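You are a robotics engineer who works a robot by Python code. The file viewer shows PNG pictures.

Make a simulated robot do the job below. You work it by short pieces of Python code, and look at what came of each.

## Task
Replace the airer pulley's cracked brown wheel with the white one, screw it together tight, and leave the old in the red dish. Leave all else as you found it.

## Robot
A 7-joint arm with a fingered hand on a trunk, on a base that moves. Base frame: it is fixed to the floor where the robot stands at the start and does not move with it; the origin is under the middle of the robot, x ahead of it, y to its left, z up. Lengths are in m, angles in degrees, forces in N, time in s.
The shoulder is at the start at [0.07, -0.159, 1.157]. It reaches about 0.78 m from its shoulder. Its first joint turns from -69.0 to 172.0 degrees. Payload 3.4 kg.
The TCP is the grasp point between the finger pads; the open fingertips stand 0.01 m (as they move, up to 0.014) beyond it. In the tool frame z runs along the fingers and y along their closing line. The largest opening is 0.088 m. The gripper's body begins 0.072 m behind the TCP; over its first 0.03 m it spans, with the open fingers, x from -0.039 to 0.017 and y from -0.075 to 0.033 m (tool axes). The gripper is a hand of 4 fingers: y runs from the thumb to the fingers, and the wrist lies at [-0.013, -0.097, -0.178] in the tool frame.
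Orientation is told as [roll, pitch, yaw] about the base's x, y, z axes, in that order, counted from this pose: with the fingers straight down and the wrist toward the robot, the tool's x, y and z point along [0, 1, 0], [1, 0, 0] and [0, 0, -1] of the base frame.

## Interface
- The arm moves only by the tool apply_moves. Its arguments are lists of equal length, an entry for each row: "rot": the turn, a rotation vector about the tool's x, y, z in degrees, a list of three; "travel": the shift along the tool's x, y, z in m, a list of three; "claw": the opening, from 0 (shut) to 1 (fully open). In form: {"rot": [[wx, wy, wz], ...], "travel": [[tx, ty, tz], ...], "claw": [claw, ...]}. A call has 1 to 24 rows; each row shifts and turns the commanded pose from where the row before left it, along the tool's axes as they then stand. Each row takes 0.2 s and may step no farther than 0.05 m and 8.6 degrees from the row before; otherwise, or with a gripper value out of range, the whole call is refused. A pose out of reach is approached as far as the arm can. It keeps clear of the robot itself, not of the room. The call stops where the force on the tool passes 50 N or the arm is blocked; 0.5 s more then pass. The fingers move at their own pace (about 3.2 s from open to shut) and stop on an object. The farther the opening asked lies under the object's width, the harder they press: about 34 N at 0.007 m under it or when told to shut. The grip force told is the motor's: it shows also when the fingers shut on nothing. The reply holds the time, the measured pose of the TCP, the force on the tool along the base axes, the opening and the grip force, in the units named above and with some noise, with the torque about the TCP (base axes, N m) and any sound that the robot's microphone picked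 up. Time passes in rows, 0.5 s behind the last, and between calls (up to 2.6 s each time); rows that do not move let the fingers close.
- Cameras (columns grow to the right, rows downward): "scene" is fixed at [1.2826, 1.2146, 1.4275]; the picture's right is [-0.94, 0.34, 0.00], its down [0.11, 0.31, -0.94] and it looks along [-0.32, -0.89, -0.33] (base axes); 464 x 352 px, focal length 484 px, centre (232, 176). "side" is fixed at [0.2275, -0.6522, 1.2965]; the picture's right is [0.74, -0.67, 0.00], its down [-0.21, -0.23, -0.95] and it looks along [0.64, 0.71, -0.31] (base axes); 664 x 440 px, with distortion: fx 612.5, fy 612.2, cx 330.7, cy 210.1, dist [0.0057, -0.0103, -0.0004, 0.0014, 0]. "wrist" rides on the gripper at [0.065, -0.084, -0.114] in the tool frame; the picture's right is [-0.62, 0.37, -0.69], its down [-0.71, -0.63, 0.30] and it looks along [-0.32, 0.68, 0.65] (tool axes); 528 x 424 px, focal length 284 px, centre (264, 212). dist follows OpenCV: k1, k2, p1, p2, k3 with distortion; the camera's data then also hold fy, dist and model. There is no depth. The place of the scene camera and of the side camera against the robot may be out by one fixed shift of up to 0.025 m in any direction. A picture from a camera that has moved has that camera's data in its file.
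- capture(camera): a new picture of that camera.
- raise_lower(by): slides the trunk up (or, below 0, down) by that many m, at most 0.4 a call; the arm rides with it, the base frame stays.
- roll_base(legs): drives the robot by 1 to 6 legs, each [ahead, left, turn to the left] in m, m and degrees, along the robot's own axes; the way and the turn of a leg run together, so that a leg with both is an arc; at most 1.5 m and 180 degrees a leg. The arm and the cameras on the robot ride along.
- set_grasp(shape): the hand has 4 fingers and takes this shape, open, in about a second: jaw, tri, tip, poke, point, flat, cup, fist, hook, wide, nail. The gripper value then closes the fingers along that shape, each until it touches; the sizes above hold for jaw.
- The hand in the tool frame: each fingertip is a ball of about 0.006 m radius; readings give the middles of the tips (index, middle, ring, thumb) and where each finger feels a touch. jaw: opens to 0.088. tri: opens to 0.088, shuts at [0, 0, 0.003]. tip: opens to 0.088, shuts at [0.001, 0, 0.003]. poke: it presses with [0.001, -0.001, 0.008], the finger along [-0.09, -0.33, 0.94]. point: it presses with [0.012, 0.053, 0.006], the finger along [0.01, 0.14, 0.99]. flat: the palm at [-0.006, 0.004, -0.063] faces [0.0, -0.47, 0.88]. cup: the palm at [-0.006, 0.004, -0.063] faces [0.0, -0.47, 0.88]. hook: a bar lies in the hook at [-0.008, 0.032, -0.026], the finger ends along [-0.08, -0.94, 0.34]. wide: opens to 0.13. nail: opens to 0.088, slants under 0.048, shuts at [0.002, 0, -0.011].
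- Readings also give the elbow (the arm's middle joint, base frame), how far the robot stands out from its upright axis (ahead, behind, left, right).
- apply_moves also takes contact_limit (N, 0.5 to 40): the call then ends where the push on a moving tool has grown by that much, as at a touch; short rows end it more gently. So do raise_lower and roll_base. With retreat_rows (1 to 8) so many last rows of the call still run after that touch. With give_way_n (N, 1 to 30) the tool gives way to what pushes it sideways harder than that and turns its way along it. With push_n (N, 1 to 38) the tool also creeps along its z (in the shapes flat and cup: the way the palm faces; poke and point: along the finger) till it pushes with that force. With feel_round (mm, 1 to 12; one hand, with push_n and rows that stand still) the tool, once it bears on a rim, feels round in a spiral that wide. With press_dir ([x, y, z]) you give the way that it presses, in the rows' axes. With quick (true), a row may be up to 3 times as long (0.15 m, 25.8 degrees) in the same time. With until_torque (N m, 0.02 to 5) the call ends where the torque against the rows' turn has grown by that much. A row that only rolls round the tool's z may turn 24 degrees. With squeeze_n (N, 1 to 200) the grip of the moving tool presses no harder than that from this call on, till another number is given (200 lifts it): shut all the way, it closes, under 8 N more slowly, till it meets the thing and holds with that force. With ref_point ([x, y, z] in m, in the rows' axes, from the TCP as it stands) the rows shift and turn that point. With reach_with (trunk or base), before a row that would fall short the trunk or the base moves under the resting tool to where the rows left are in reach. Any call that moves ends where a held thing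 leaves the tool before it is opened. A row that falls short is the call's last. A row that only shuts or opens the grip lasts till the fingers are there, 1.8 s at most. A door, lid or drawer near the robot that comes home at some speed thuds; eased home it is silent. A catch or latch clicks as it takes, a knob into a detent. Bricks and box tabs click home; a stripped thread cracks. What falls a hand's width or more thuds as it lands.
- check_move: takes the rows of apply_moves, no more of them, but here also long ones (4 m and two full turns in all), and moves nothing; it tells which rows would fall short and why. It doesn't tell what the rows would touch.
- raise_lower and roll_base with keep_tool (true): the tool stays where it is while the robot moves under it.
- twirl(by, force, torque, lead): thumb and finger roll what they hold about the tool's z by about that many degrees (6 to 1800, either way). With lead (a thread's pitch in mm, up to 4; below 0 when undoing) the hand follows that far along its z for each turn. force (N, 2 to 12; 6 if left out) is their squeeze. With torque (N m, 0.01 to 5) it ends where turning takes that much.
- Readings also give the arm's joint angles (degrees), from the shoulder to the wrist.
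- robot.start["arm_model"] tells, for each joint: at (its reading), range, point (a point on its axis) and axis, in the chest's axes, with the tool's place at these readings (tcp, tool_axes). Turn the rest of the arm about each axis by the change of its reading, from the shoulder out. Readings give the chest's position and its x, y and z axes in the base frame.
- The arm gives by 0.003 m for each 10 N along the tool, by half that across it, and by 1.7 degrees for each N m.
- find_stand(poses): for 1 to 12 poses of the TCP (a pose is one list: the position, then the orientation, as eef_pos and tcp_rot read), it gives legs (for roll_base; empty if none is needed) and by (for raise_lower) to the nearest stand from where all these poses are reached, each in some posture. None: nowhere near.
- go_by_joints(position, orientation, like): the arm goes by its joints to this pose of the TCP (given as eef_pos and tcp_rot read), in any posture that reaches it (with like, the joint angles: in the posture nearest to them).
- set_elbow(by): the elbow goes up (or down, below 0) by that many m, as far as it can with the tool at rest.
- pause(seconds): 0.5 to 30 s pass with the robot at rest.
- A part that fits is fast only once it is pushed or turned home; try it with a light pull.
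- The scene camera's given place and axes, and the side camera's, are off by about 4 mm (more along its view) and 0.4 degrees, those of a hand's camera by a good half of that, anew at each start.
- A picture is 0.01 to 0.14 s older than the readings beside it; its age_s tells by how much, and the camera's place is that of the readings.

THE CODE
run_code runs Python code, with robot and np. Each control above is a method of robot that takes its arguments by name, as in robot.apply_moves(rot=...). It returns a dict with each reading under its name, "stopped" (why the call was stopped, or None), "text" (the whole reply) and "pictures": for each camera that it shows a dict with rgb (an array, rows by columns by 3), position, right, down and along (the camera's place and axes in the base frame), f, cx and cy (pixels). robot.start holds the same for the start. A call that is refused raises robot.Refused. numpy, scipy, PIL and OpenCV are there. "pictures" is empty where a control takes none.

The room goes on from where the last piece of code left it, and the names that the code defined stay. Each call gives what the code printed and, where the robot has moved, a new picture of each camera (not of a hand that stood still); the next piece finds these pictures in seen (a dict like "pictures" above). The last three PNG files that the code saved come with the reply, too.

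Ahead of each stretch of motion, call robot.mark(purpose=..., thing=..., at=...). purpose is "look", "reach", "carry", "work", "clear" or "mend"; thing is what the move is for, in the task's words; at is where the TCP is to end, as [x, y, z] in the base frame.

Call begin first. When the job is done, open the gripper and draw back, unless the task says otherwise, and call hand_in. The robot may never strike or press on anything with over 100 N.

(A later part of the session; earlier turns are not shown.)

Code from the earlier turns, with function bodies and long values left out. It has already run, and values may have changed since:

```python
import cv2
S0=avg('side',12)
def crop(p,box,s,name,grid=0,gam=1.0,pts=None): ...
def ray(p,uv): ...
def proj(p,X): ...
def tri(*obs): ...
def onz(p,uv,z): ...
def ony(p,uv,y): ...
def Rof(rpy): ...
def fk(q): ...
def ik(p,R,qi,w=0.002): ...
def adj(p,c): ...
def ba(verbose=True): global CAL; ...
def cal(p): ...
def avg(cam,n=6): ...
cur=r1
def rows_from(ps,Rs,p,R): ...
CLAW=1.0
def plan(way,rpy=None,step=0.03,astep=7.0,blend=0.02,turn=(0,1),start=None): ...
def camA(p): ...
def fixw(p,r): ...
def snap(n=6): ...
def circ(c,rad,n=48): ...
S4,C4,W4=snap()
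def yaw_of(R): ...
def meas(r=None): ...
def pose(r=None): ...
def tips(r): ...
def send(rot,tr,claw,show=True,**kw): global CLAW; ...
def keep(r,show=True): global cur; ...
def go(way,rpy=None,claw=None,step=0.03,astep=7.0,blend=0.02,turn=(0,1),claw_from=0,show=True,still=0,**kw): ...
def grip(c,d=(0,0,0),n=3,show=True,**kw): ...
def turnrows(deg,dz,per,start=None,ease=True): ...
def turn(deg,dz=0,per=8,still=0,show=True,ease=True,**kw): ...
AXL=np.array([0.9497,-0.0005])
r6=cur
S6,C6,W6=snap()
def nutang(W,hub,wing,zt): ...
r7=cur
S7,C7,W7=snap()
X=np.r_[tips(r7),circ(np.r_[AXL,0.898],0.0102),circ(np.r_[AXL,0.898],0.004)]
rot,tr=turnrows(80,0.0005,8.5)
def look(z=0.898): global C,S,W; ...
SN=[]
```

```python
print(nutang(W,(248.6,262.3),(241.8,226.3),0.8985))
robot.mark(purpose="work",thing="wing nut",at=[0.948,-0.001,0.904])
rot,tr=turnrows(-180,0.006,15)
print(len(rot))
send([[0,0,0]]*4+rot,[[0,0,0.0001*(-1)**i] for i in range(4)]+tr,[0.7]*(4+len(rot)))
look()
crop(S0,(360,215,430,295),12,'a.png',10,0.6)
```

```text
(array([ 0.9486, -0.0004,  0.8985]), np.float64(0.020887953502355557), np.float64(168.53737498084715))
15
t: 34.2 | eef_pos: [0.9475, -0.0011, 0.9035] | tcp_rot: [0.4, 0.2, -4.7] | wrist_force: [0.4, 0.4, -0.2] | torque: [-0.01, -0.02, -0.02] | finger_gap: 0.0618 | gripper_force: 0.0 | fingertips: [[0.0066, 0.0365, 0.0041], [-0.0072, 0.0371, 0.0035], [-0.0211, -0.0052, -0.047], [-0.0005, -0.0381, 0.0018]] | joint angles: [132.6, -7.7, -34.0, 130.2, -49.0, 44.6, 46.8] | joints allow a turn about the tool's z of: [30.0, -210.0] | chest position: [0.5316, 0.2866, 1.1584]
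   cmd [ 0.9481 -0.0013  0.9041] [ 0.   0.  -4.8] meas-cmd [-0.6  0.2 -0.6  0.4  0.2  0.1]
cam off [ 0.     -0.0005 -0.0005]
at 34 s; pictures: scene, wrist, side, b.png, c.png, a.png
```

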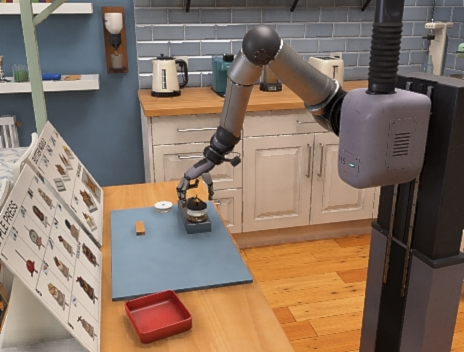

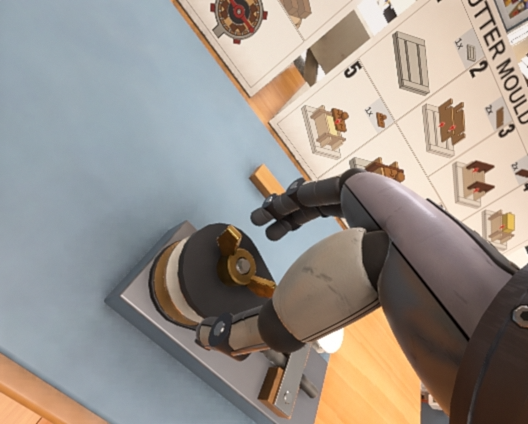

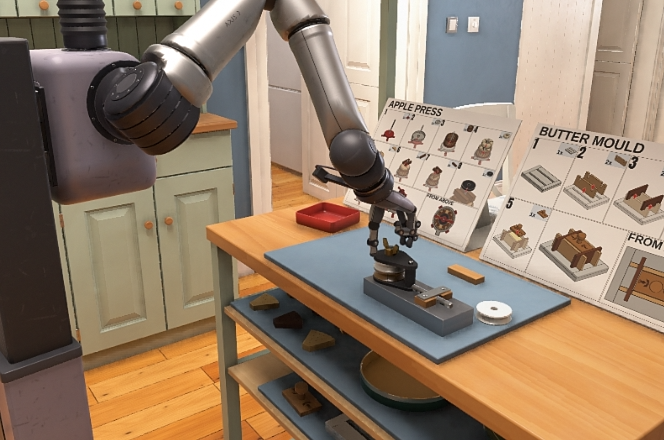

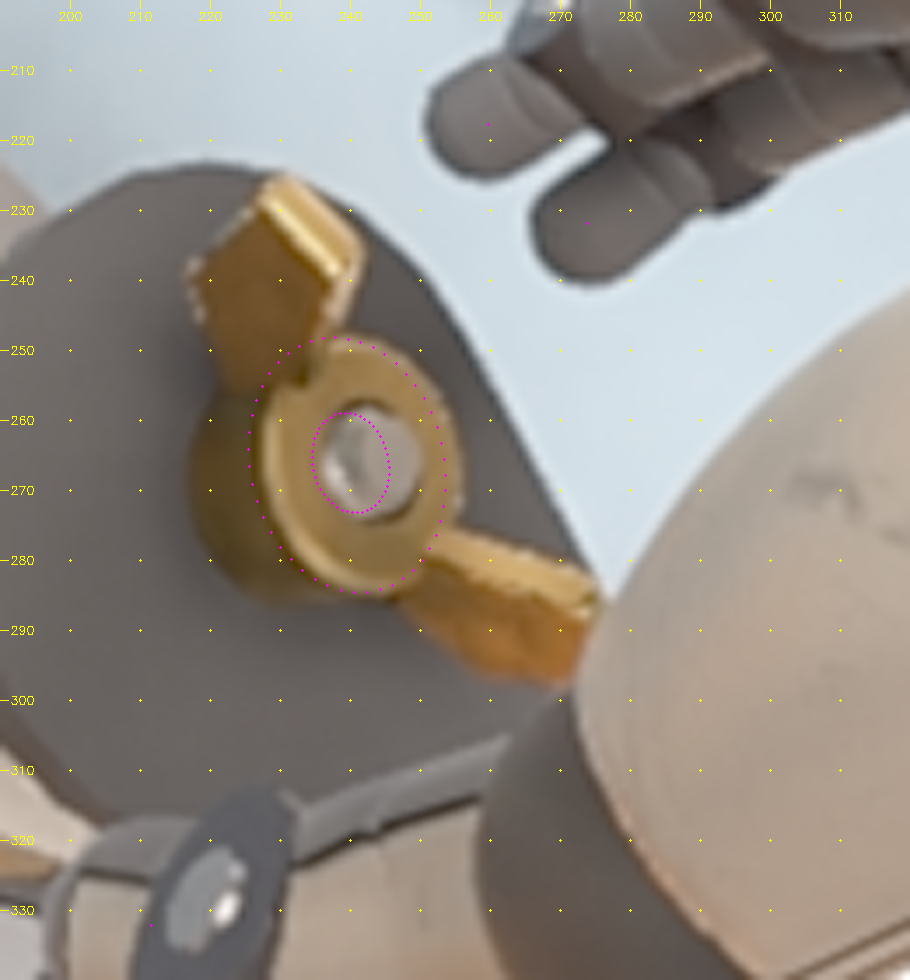

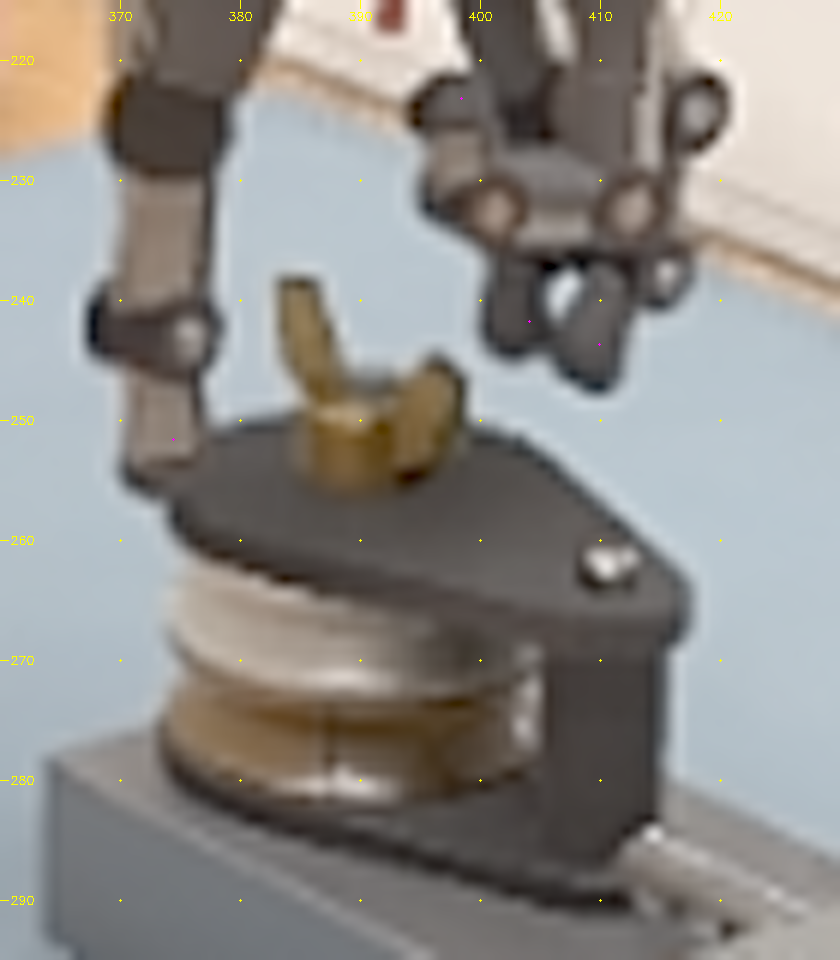

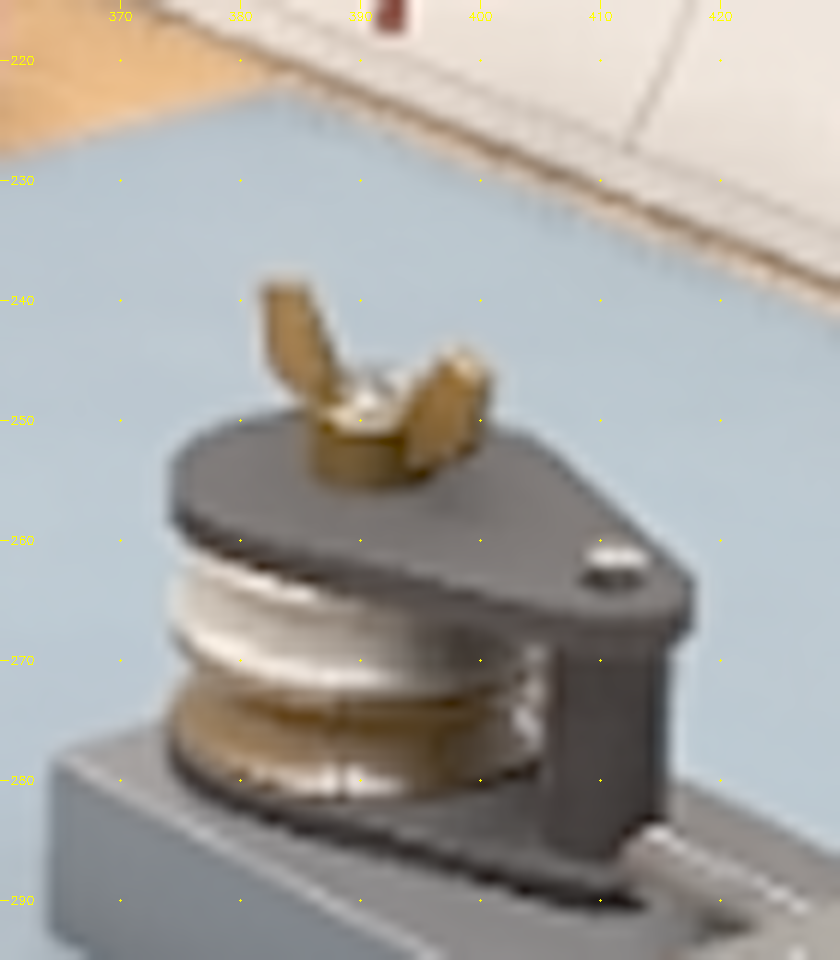

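```python
def shift(A,B,box):
    a=cv2.cvtColor(A['rgb'].astype(np.float32),cv2.COLOR_RGB2GRAY)[box[1]:box[3],box[0]:box[2]]
    b=cv2.cvtColor(B['rgb'].astype(np.float32),cv2.COLOR_RGB2GRAY)[box[1]:box[3],box[0]:box[2]]
    try:
        cc,w=cv2.findTransformECC(a,b,np.eye(2,3,dtype=np.float32),cv2.MOTION_TRANSLATION,(3,100,1e-5),None,3)
        return w[:,2].round(2),round(cc,3)
    except Exception as e: return None
def drift(S):
    print('block',shift(S0,S,(356,286,470,342)),'mat corner',shift(S0,S,(420,345,470,370)),'board',shift(S0,S,(540,200,640,280)))
drift(S)
def spin(a0,a1,z0,z1,r0=0.0175,r1=0.0175,rad=0.0175,per=24,ramp=40,**kw):
    p,R=pose();th=R@np.array([0,-0.038,0.002])
    n=int(np.ceil(abs(a1-a0)/per));A=list(np.linspace(a0,a1,n+1)[1:])
    sg=np.sign(a1-a0)
    if r0!=rad: A=[a0+sg*x for x in (3,9,16)]+A
    if r1!=rad: A=A[:-1]+[a1-sg*x for x in (14,7,2,0)]
    ps=[]
    for a in A:
        rr=rad+(r0-rad)*max(0,1-abs(a-a0)/ramp)**2+(r1-rad)*max(0,1-abs(a-a1)/ramp)**2
        ps.append(np.r_[AXL+rr*np.array([np.cos(np.radians(a)),np.sin(np.radians(a))]),z0+(z1-z0)*(a-a0)/(a1-a0)]-th)
    rot,tr=rows_from(ps,[R]*len(ps),p,R)
    for i in range(0,len(rot),24):
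        r=send(rot[i:i+24],tr[i:i+24],[CLAW]*len(rot[i:i+24]),**kw)
        if r['stopped']: break
    return r
robot.mark(purpose="work",thing="wing nut",at=[0.976,-0.017,0.905])
spin(176,230+360,0.902,0.903,r0=0.039,contact_limit=8)
def look(z=0.898,box=None):
    global S,C,W
    S,C,W=snap();SN.append((cur,S,C,W))
    X=np.r_[tips(cur),circ(np.r_[AXL,z],0.0102),circ(np.r_[AXL,z],0.004)]
    u,v=proj(cal(W),np.r_[AXL,z])[0].astype(int);u=int(np.clip(u,65,460));v=int(np.clip(v,70,350))
    crop(W,box or (u-65,v-70,u+65,v+70),7,'a.png',10,0.6,proj(cal(W),X))
    crop(S,(360,215,430,295),12,'b.png',10,0.6,proj(cal(S),tips(cur)))
    crop(C,(170,178,222,230),14,'c.png',10,0.6,proj(cal(C),tips(cur)))
look();drift(S)
```

```text
block (array([-0.43,  0.17], dtype=float32), 0.937) mat corner (array([-0.04,  0.1 ], dtype=float32), 0.995) board (array([ 0., -0.], dtype=float32), 1.0)
t: 40.5 | eef_pos: [0.975, -0.0164, 0.9054] | tcp_rot: [0.3, 0.3, -4.7] | wrist_force: [-1.5, 1.3, -0.6] | torque: [-0.01, 0.02, -0.07] | finger_gap: 0.0629 | gripper_force: 0.0 | fingertips: [[0.0066, 0.0365, 0.0041], [-0.0072, 0.0371, 0.0035], [-0.0211, -0.0052, -0.047], [-0.0006, -0.039, 0.0014]] | touch: [-, -, -, [-0.0022, -0.0339, 0.0021]] | joint angles: [131.2, -5.3, -34.6, 122.8, -54.1, 41.3, 52.1] | joints allow a turn about the tool's z of: [40.0, -220.0] | chest position: [0.5312, 0.2868, 1.1581]
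   cmd [ 0.9763 -0.0171  0.905 ] [ 0.   0.  -4.8] meas-cmd [-1.3  0.7  0.4  0.3  0.3  0.1]
cam off [-0.0012  0.0001  0.0005]
block (array([-0.39,  0.1 ], dtype=float32), 0.958) mat corner (array([-0.04,  0.1 ], dtype=float32), 0.995) board (array([ 0., -0.], dtype=float32), 1.0)
at 41 s; pictures: scene, wrist, side, a.png, b.png, c.png
```

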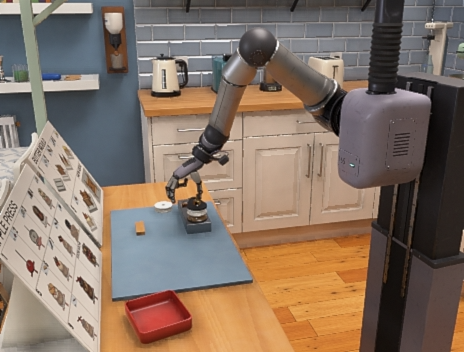

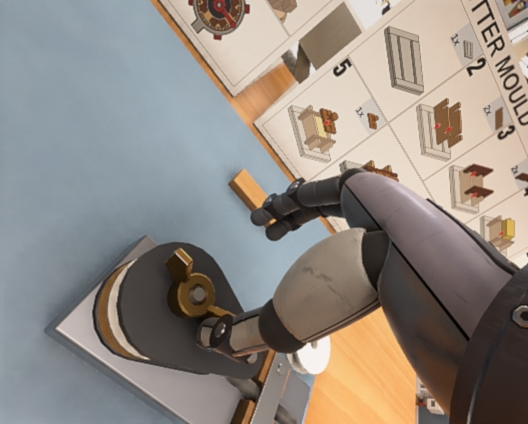

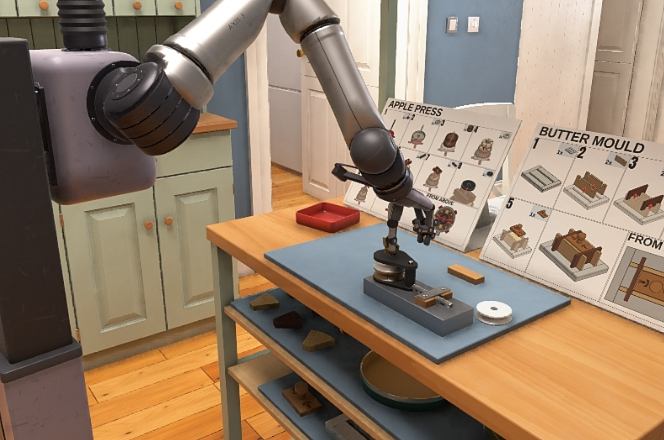

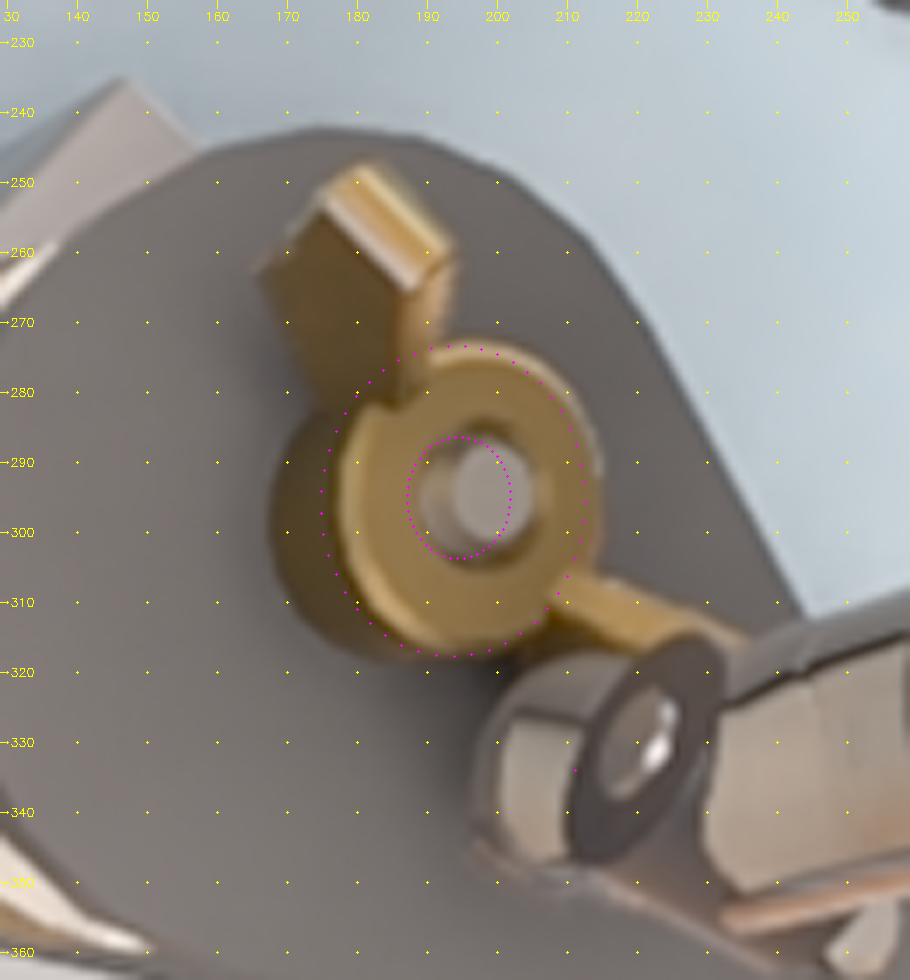

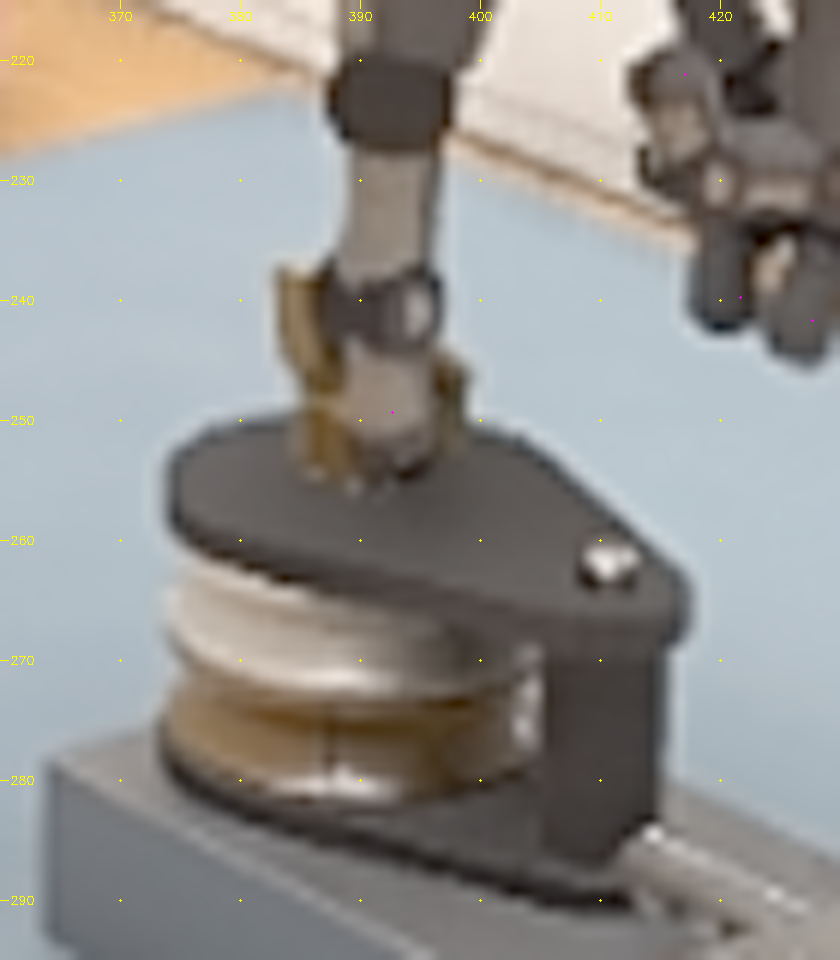

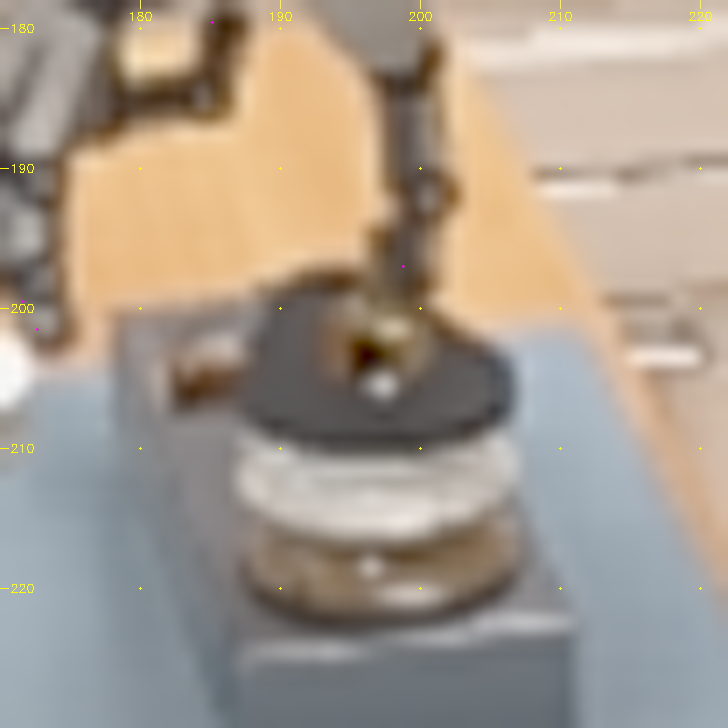

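```python
AXL=np.array([0.9491,-0.0005])
Wa,Sa=W,S
spin(230,230+360,0.903,0.904,contact_limit=8)
look(0.900);drift(S)
print('nut',shift(Wa,W,(163,244,196,284)),'cheek',shift(Wa,W,(90,255,150,360)),'side wing',shift(Sa,S,(379,232,387,250)))
```

```text
t: 46.0 | eef_pos: [0.9756, -0.0157, 0.9078] | tcp_rot: [0.3, 0.2, -4.7] | wrist_force: [-1.2, 1.6, -0.1] | torque: [0.02, -0.02, -0.05] | finger_gap: 0.0619 | gripper_force: 0.0 | fingertips: [[0.0066, 0.0365, 0.0041], [-0.0072, 0.0371, 0.0035], [-0.0211, -0.0052, -0.047], [-0.0006, -0.039, 0.0014]] | touch: [-, -, -, [-0.0032, -0.0336, 0.0022]] | joint angles: [131.9, -4.9, -34.4, 123.0, -54.4, 40.8, 51.8] | joints allow a turn about the tool's z of: [40.0, -220.0] | chest position: [0.5313, 0.2868, 1.1581]
   cmd [ 0.9757 -0.0171  0.906 ] [ 0.   0.  -4.8] meas-cmd [-0.1  1.4  1.8  0.3  0.2  0.1]
cam off [0.0005 0.0003 0.0011]
block (array([-0.41,  0.12], dtype=float32), 0.961) mat corner (array([-0.03,  0.11], dtype=float32), 0.995) board (array([0., 0.], dtype=float32), 1.0)
nut (array([ 0.15, -1.13], dtype=float32), 0.971) cheek (array([-1.29, -0.41], dtype=float32), 0.978) side wing (array([ 0.55, -0.87], dtype=float32), 0.984)
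at 46 s; pictures: scene, wrist, side, a.png, b.png, c.png
```

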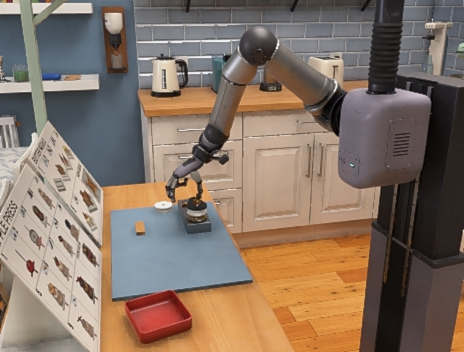

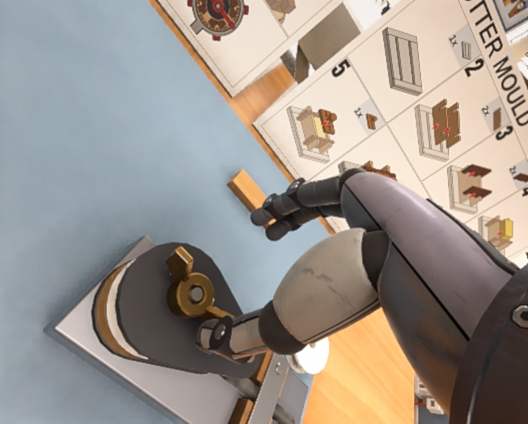

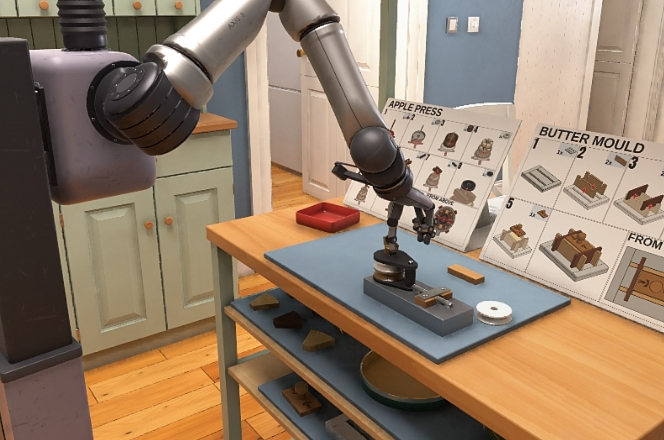

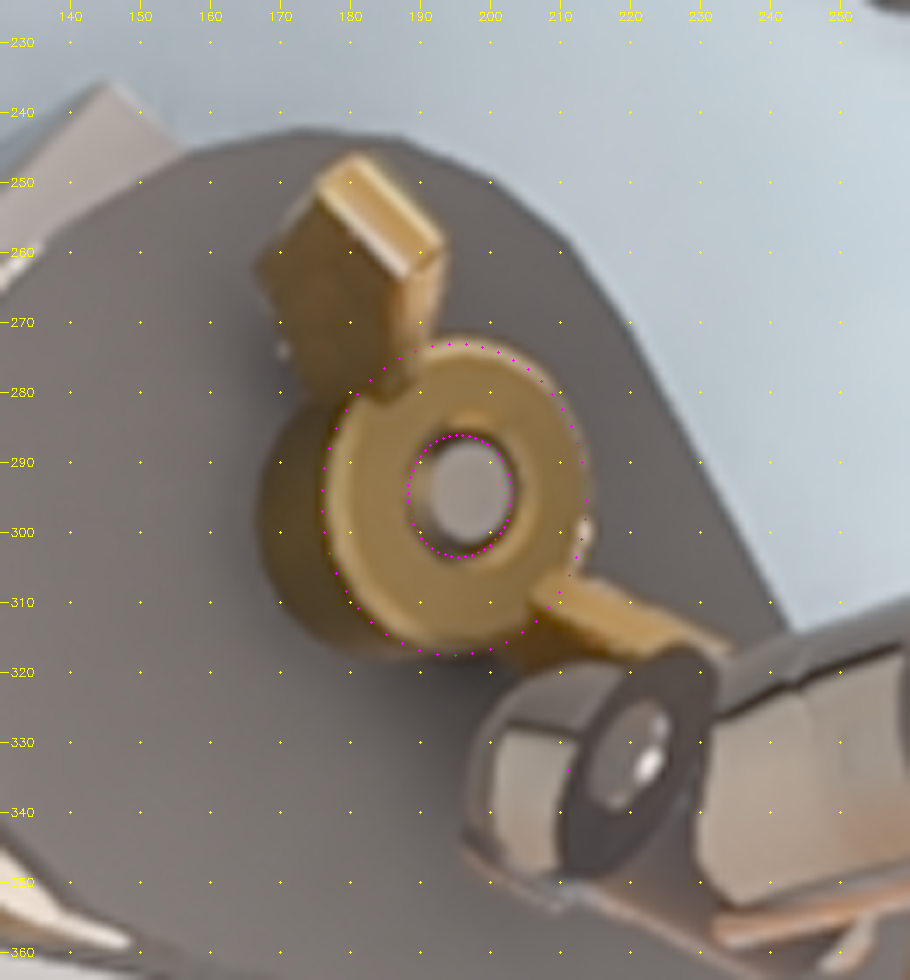

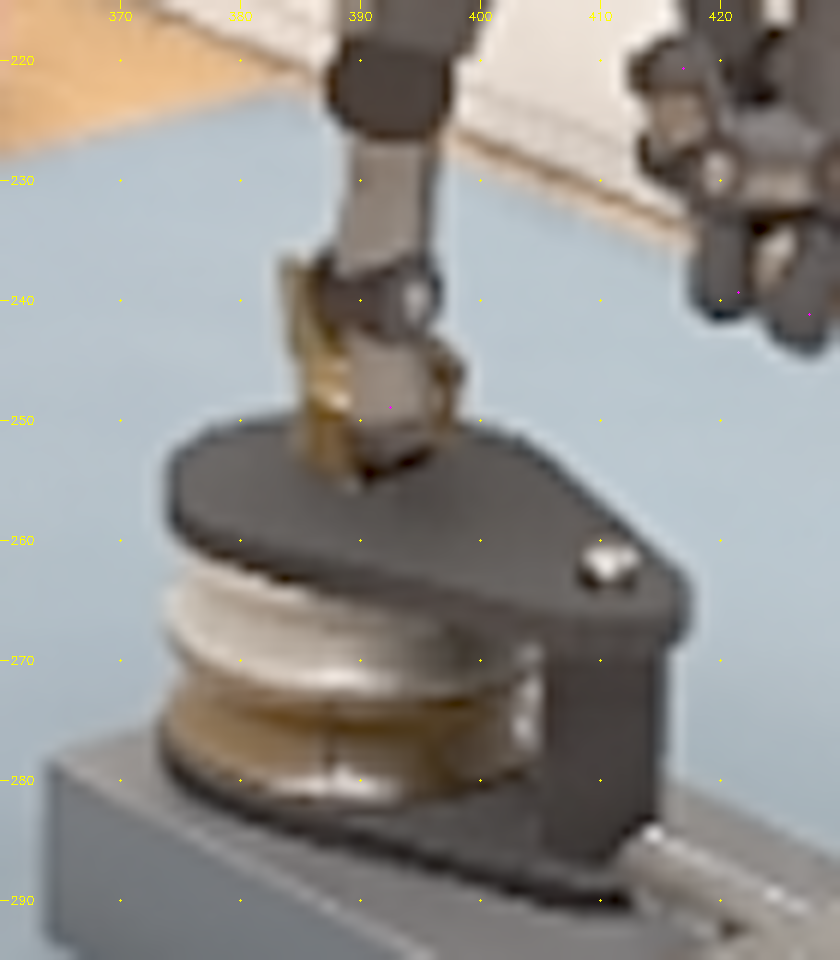

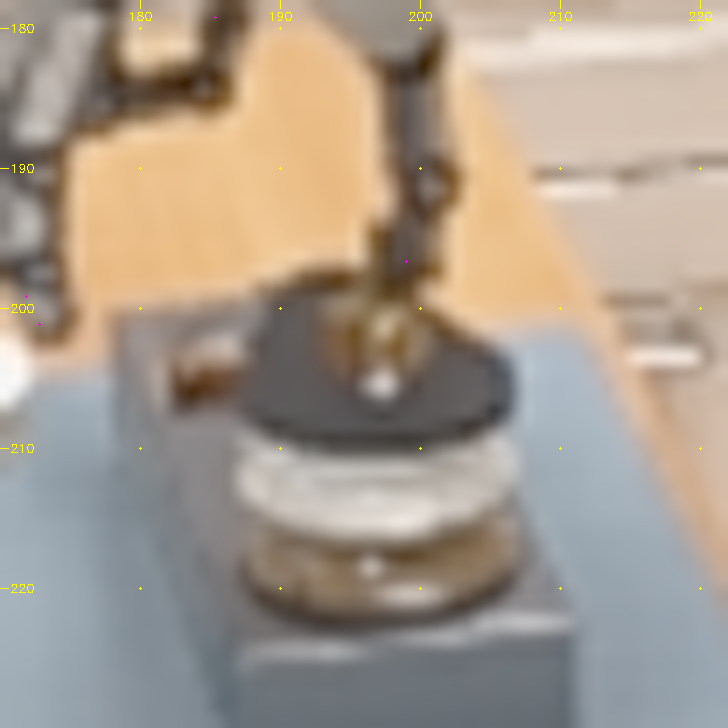

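```python
def spin1(z):
    global Wa,Sa
    Wa,Sa=W,S
    r=spin(230,230+360,z,z+0.00125,contact_limit=6)
    look(z-0.002);drift(S)
    print('nut',shift(Wa,W,(163,244,196,284)),'hub',shift(Wa,W,(164,284,186,320)),'cheek',shift(Wa,W,(90,255,150,360)),'side wing',shift(Sa,S,(379,228,387,248)))
    return r
spin1(0.904)
```

```text
t: 51.2 | eef_pos: [0.9754, -0.0162, 0.9077] | tcp_rot: [0.3, 0.2, -4.7] | wrist_force: [-1.8, 2.5, 0.5] | torque: [0.0, 0.0, -0.02] | finger_gap: 0.0615 | gripper_force: 0.1 | fingertips: [[0.0066, 0.0365, 0.0041], [-0.0072, 0.0371, 0.0035], [-0.0211, -0.0052, -0.047], [-0.0024, -0.0385, 0.0018]] | touch: [-, -, -, [-0.0037, -0.0342, 0.002]] | joint angles: [131.6, -5.9, -35.2, 123.1, -54.9, 41.6, 53.1] | joints allow a turn about the tool's z of: [40.0, -220.0] | chest position: [0.5312, 0.2868, 1.1577]
   cmd [ 0.9757 -0.0171  0.9073] [ 0.   0.  -4.8] meas-cmd [-0.3  0.9  0.4  0.3  0.2  0.1]
cam off [ 0.0006 -0.0001  0.0011]
block (array([-0.38,  0.09], dtype=float32), 0.961) mat corner (array([-0.04,  0.11], dtype=float32), 0.995) board (array([ 0., -0.], dtype=float32), 1.0)
nut (array([-0.72,  0.78], dtype=float32), 0.982) hub (array([-0.49,  0.27], dtype=float32), 0.957) cheek (array([-1.07,  0.31], dtype=float32), 0.988) side wing (array([-0.01, -0.73], dtype=float32), 0.994)
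at 51 s; pictures: scene, wrist, side, a.png, b.png, c.png
```

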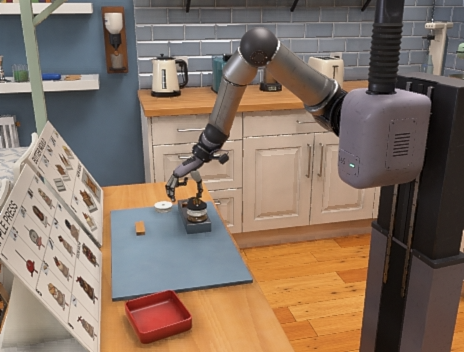

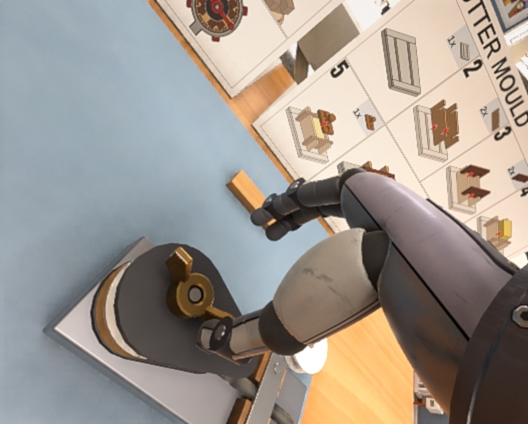

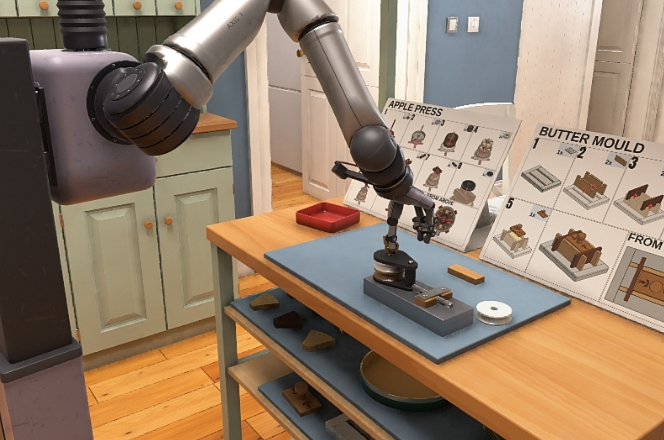

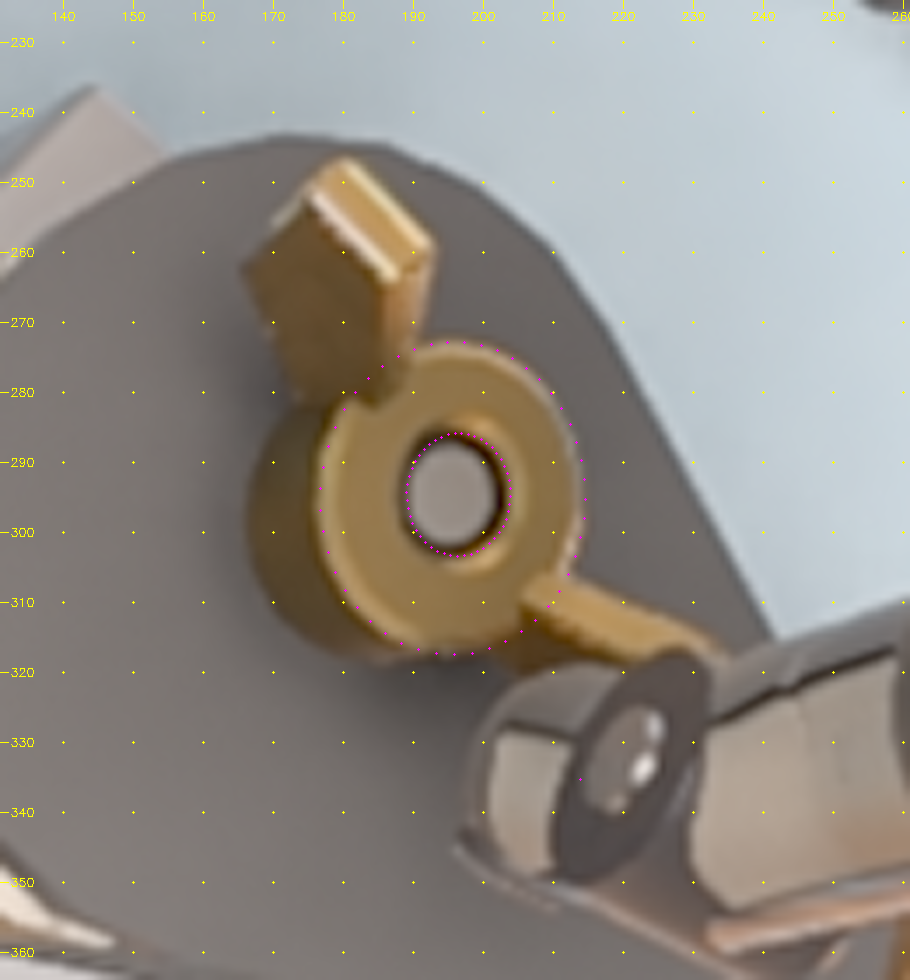

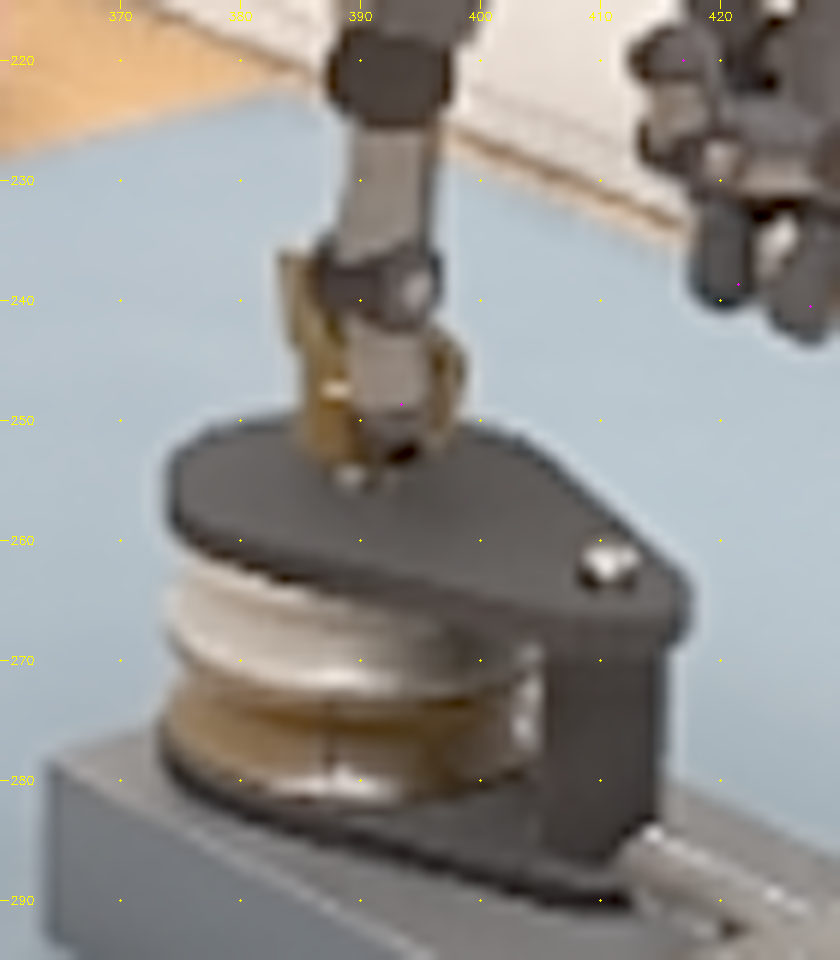

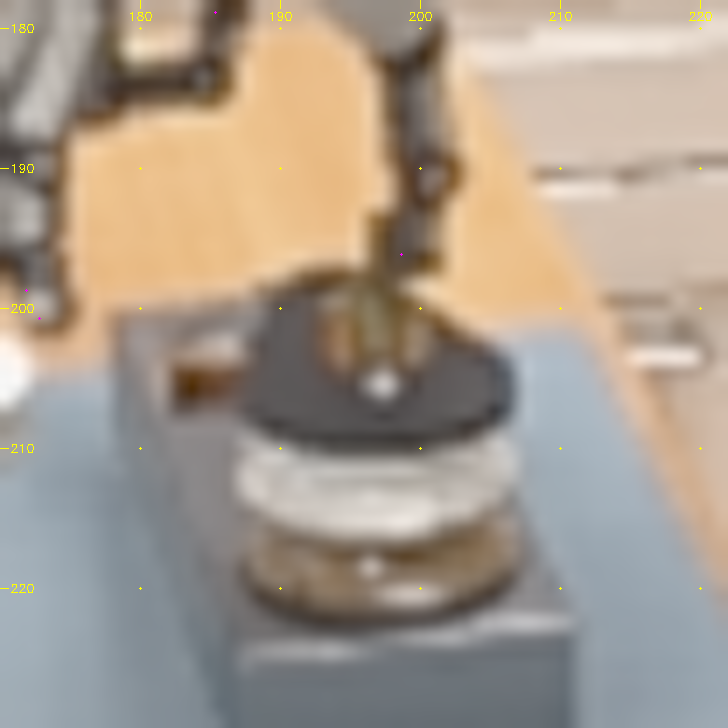

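```python
zt=0.90525;NT=3.5
for k in range(2):
    r=spin1(zt);zt+=0.00125;NT+=1
    s=shift(Sa,S,(379,228,387,248))
    if r['stopped'] or 'touch' not in r or s is None or not(-1.0<s[0][1]<-0.5) or abs(s[0][0])>0.6: break
print(NT)
```

```text
t: 56.4 | eef_pos: [0.9757, -0.0175, 0.9086] | tcp_rot: [0.3, 0.3, -4.7] | wrist_force: [-2.5, 0.7, 0.0] | torque: [-0.01, -0.01, -0.06] | finger_gap: 0.0634 | gripper_force: 0.0 | fingertips: [[0.0066, 0.0365, 0.0041], [-0.0072, 0.0371, 0.0035], [-0.0211, -0.0052, -0.047], [-0.0009, -0.0385, 0.002]] | touch: [-, -, -, [-0.0033, -0.0346, 0.0022]] | joint angles: [133.6, -3.5, -33.6, 123.1, -55.2, 39.0, 51.0] | joints allow a turn about the tool's z of: [40.0, -220.0] | chest position: [0.5319, 0.2866, 1.1548]
   cmd [ 0.9757 -0.0171  0.9085] [ 0.   0.  -4.8] meas-cmd [-0.  -0.4  0.1  0.3  0.3  0.1]
cam off [ 0.0005 -0.0009  0.0015]
block (array([-0.4,  0.1], dtype=float32), 0.962) mat corner (array([-0.02,  0.1 ], dtype=float32), 0.995) board (array([ 0., -0.], dtype=float32), 1.0)
nut (array([-2.77,  1.74], dtype=float32), 0.945) hub (array([-0.81,  0.96], dtype=float32), 0.988) cheek (array([-1.96,  0.82], dtype=float32), 0.994) side wing (array([-0.07, -0.44], dtype=float32), 0.891)
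4.5
at 57 s; pictures: scene, wrist, side, a.png, b.png, c.png
```

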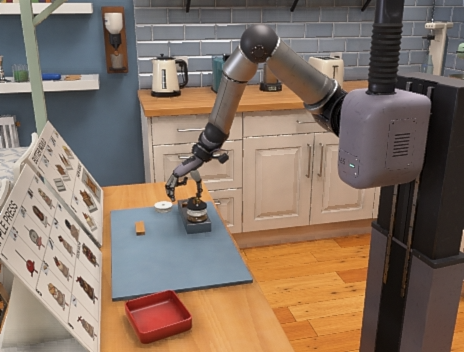

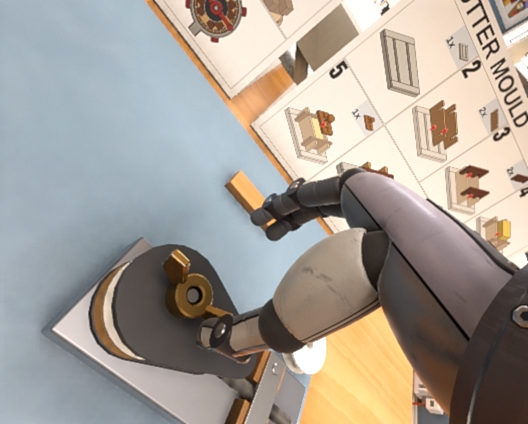

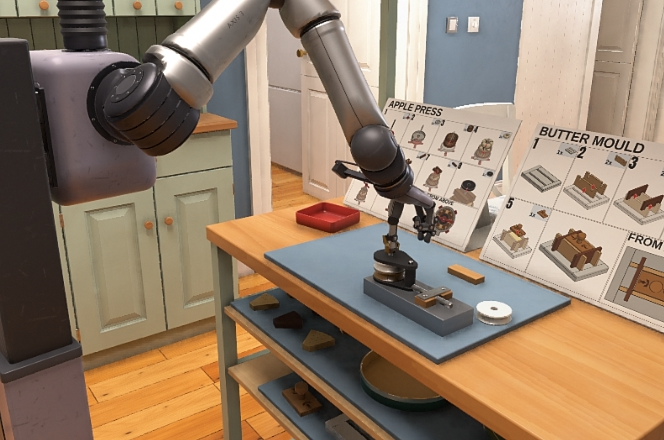

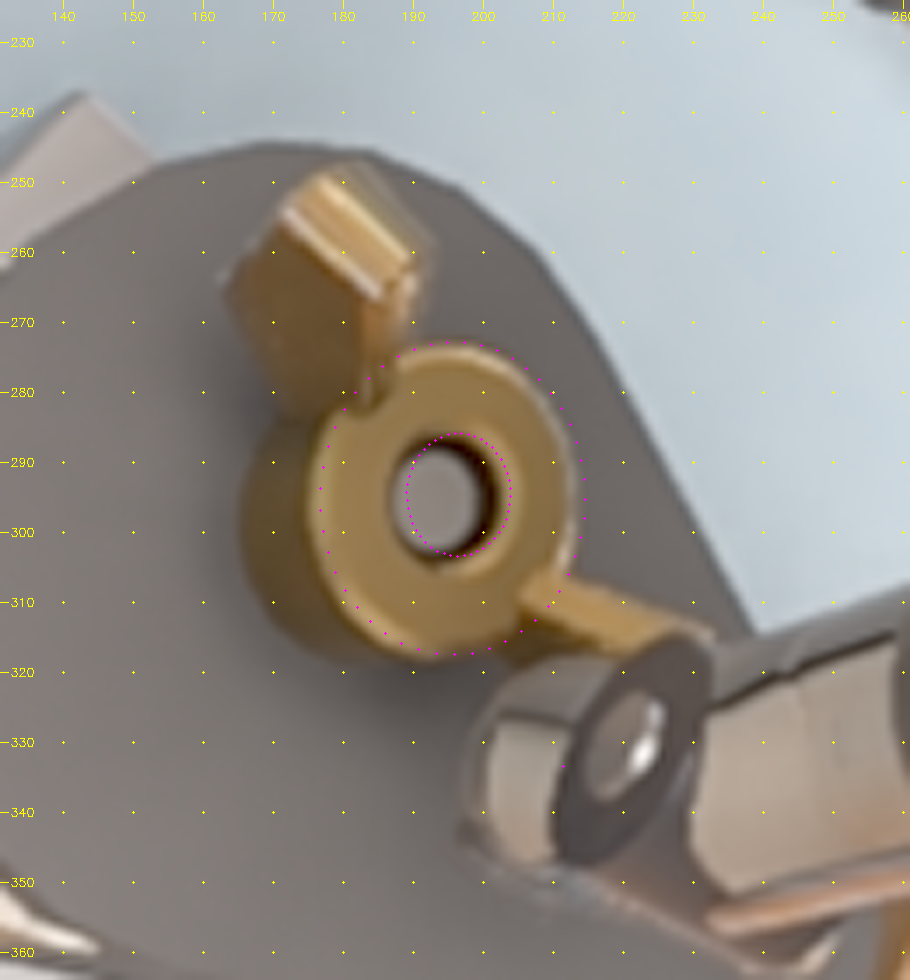

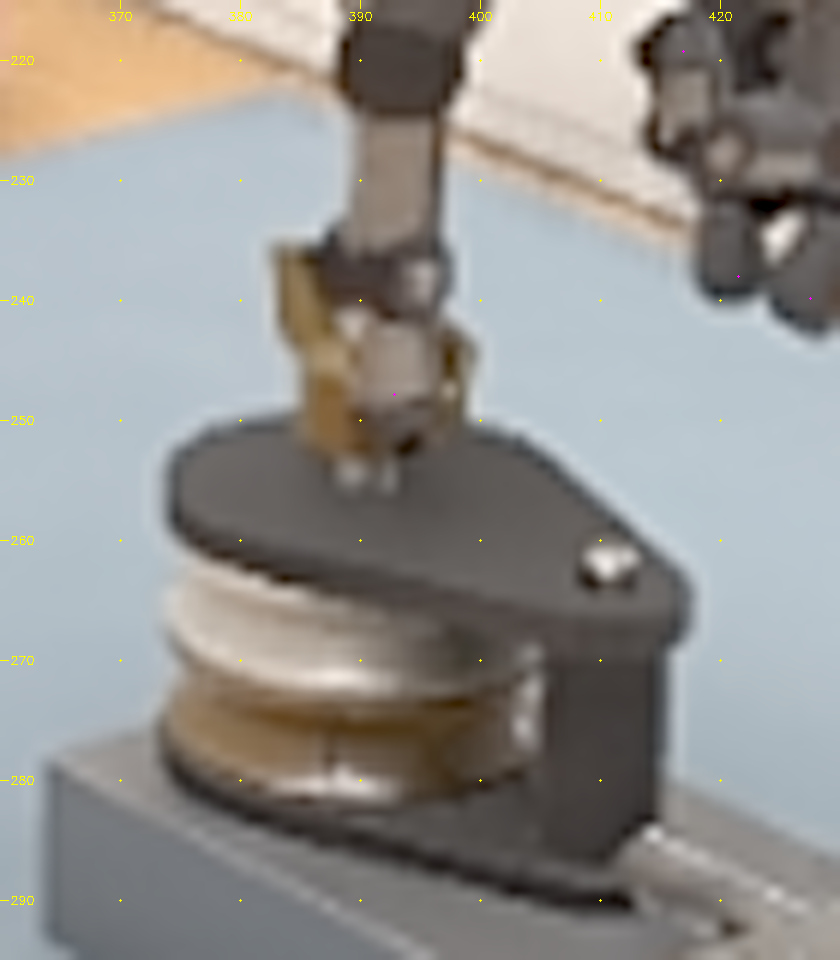

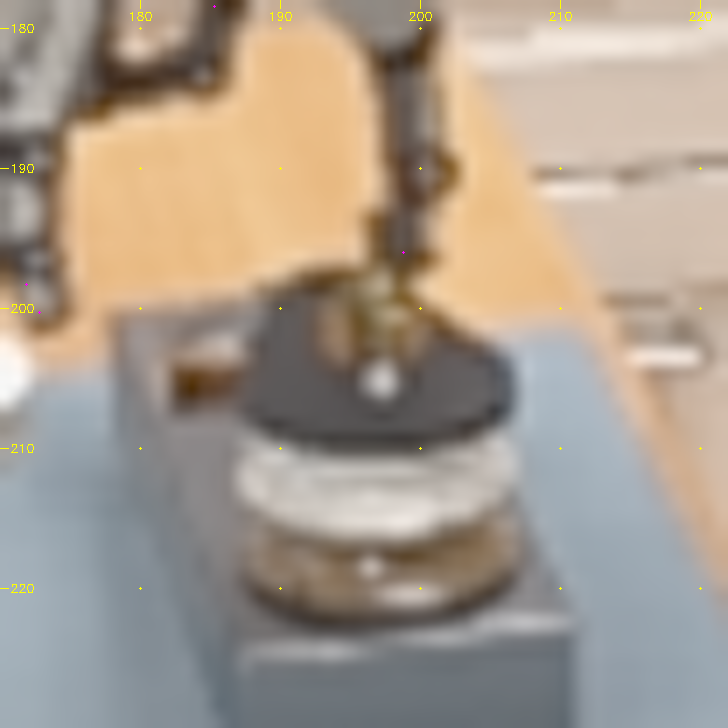

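```python
r=spin1(zt);zt+=0.00125;NT+=1
```

```text
t: 61.7 | eef_pos: [0.9765, -0.0178, 0.911] | tcp_rot: [0.3, 0.0, -4.9] | wrist_force: [-0.2, 0.6, 0.1] | torque: [0.01, -0.04, -0.01] | finger_gap: 0.062 | gripper_force: 0.0 | fingertips: [[0.0066, 0.0365, 0.0041], [-0.0072, 0.0371, 0.0035], [-0.0211, -0.0052, -0.047], [0.0002, -0.038, 0.0018]] | joint angles: [134.2, -3.5, -33.5, 123.5, -54.7, 38.8, 50.6] | joints allow a turn about the tool's z of: [40.0, -220.0] | chest position: [0.5323, 0.2863, 1.1548]
   cmd [ 0.9757 -0.0171  0.9097] [ 0.   0.  -4.8] meas-cmd [ 0.8 -0.7  1.3  0.3 -0.  -0. ]
cam off [0.0002 0.0008 0.0016]
block (array([-0.35,  0.12], dtype=float32), 0.962) mat corner (array([-0.02,  0.1 ], dtype=float32), 0.995) board (array([ 0., -0.], dtype=float32), 1.0)
nut (array([-3.45,  2.51], dtype=float32), 0.9) hub (array([-0.36,  1.19], dtype=float32), 0.964) cheek (array([-1.36,  1.31], dtype=float32), 0.978) side wing (array([ 0.04, -0.41], dtype=float32), 0.916)
at 62 s; pictures: scene, wrist, side, a.png, b.png, c.png
```

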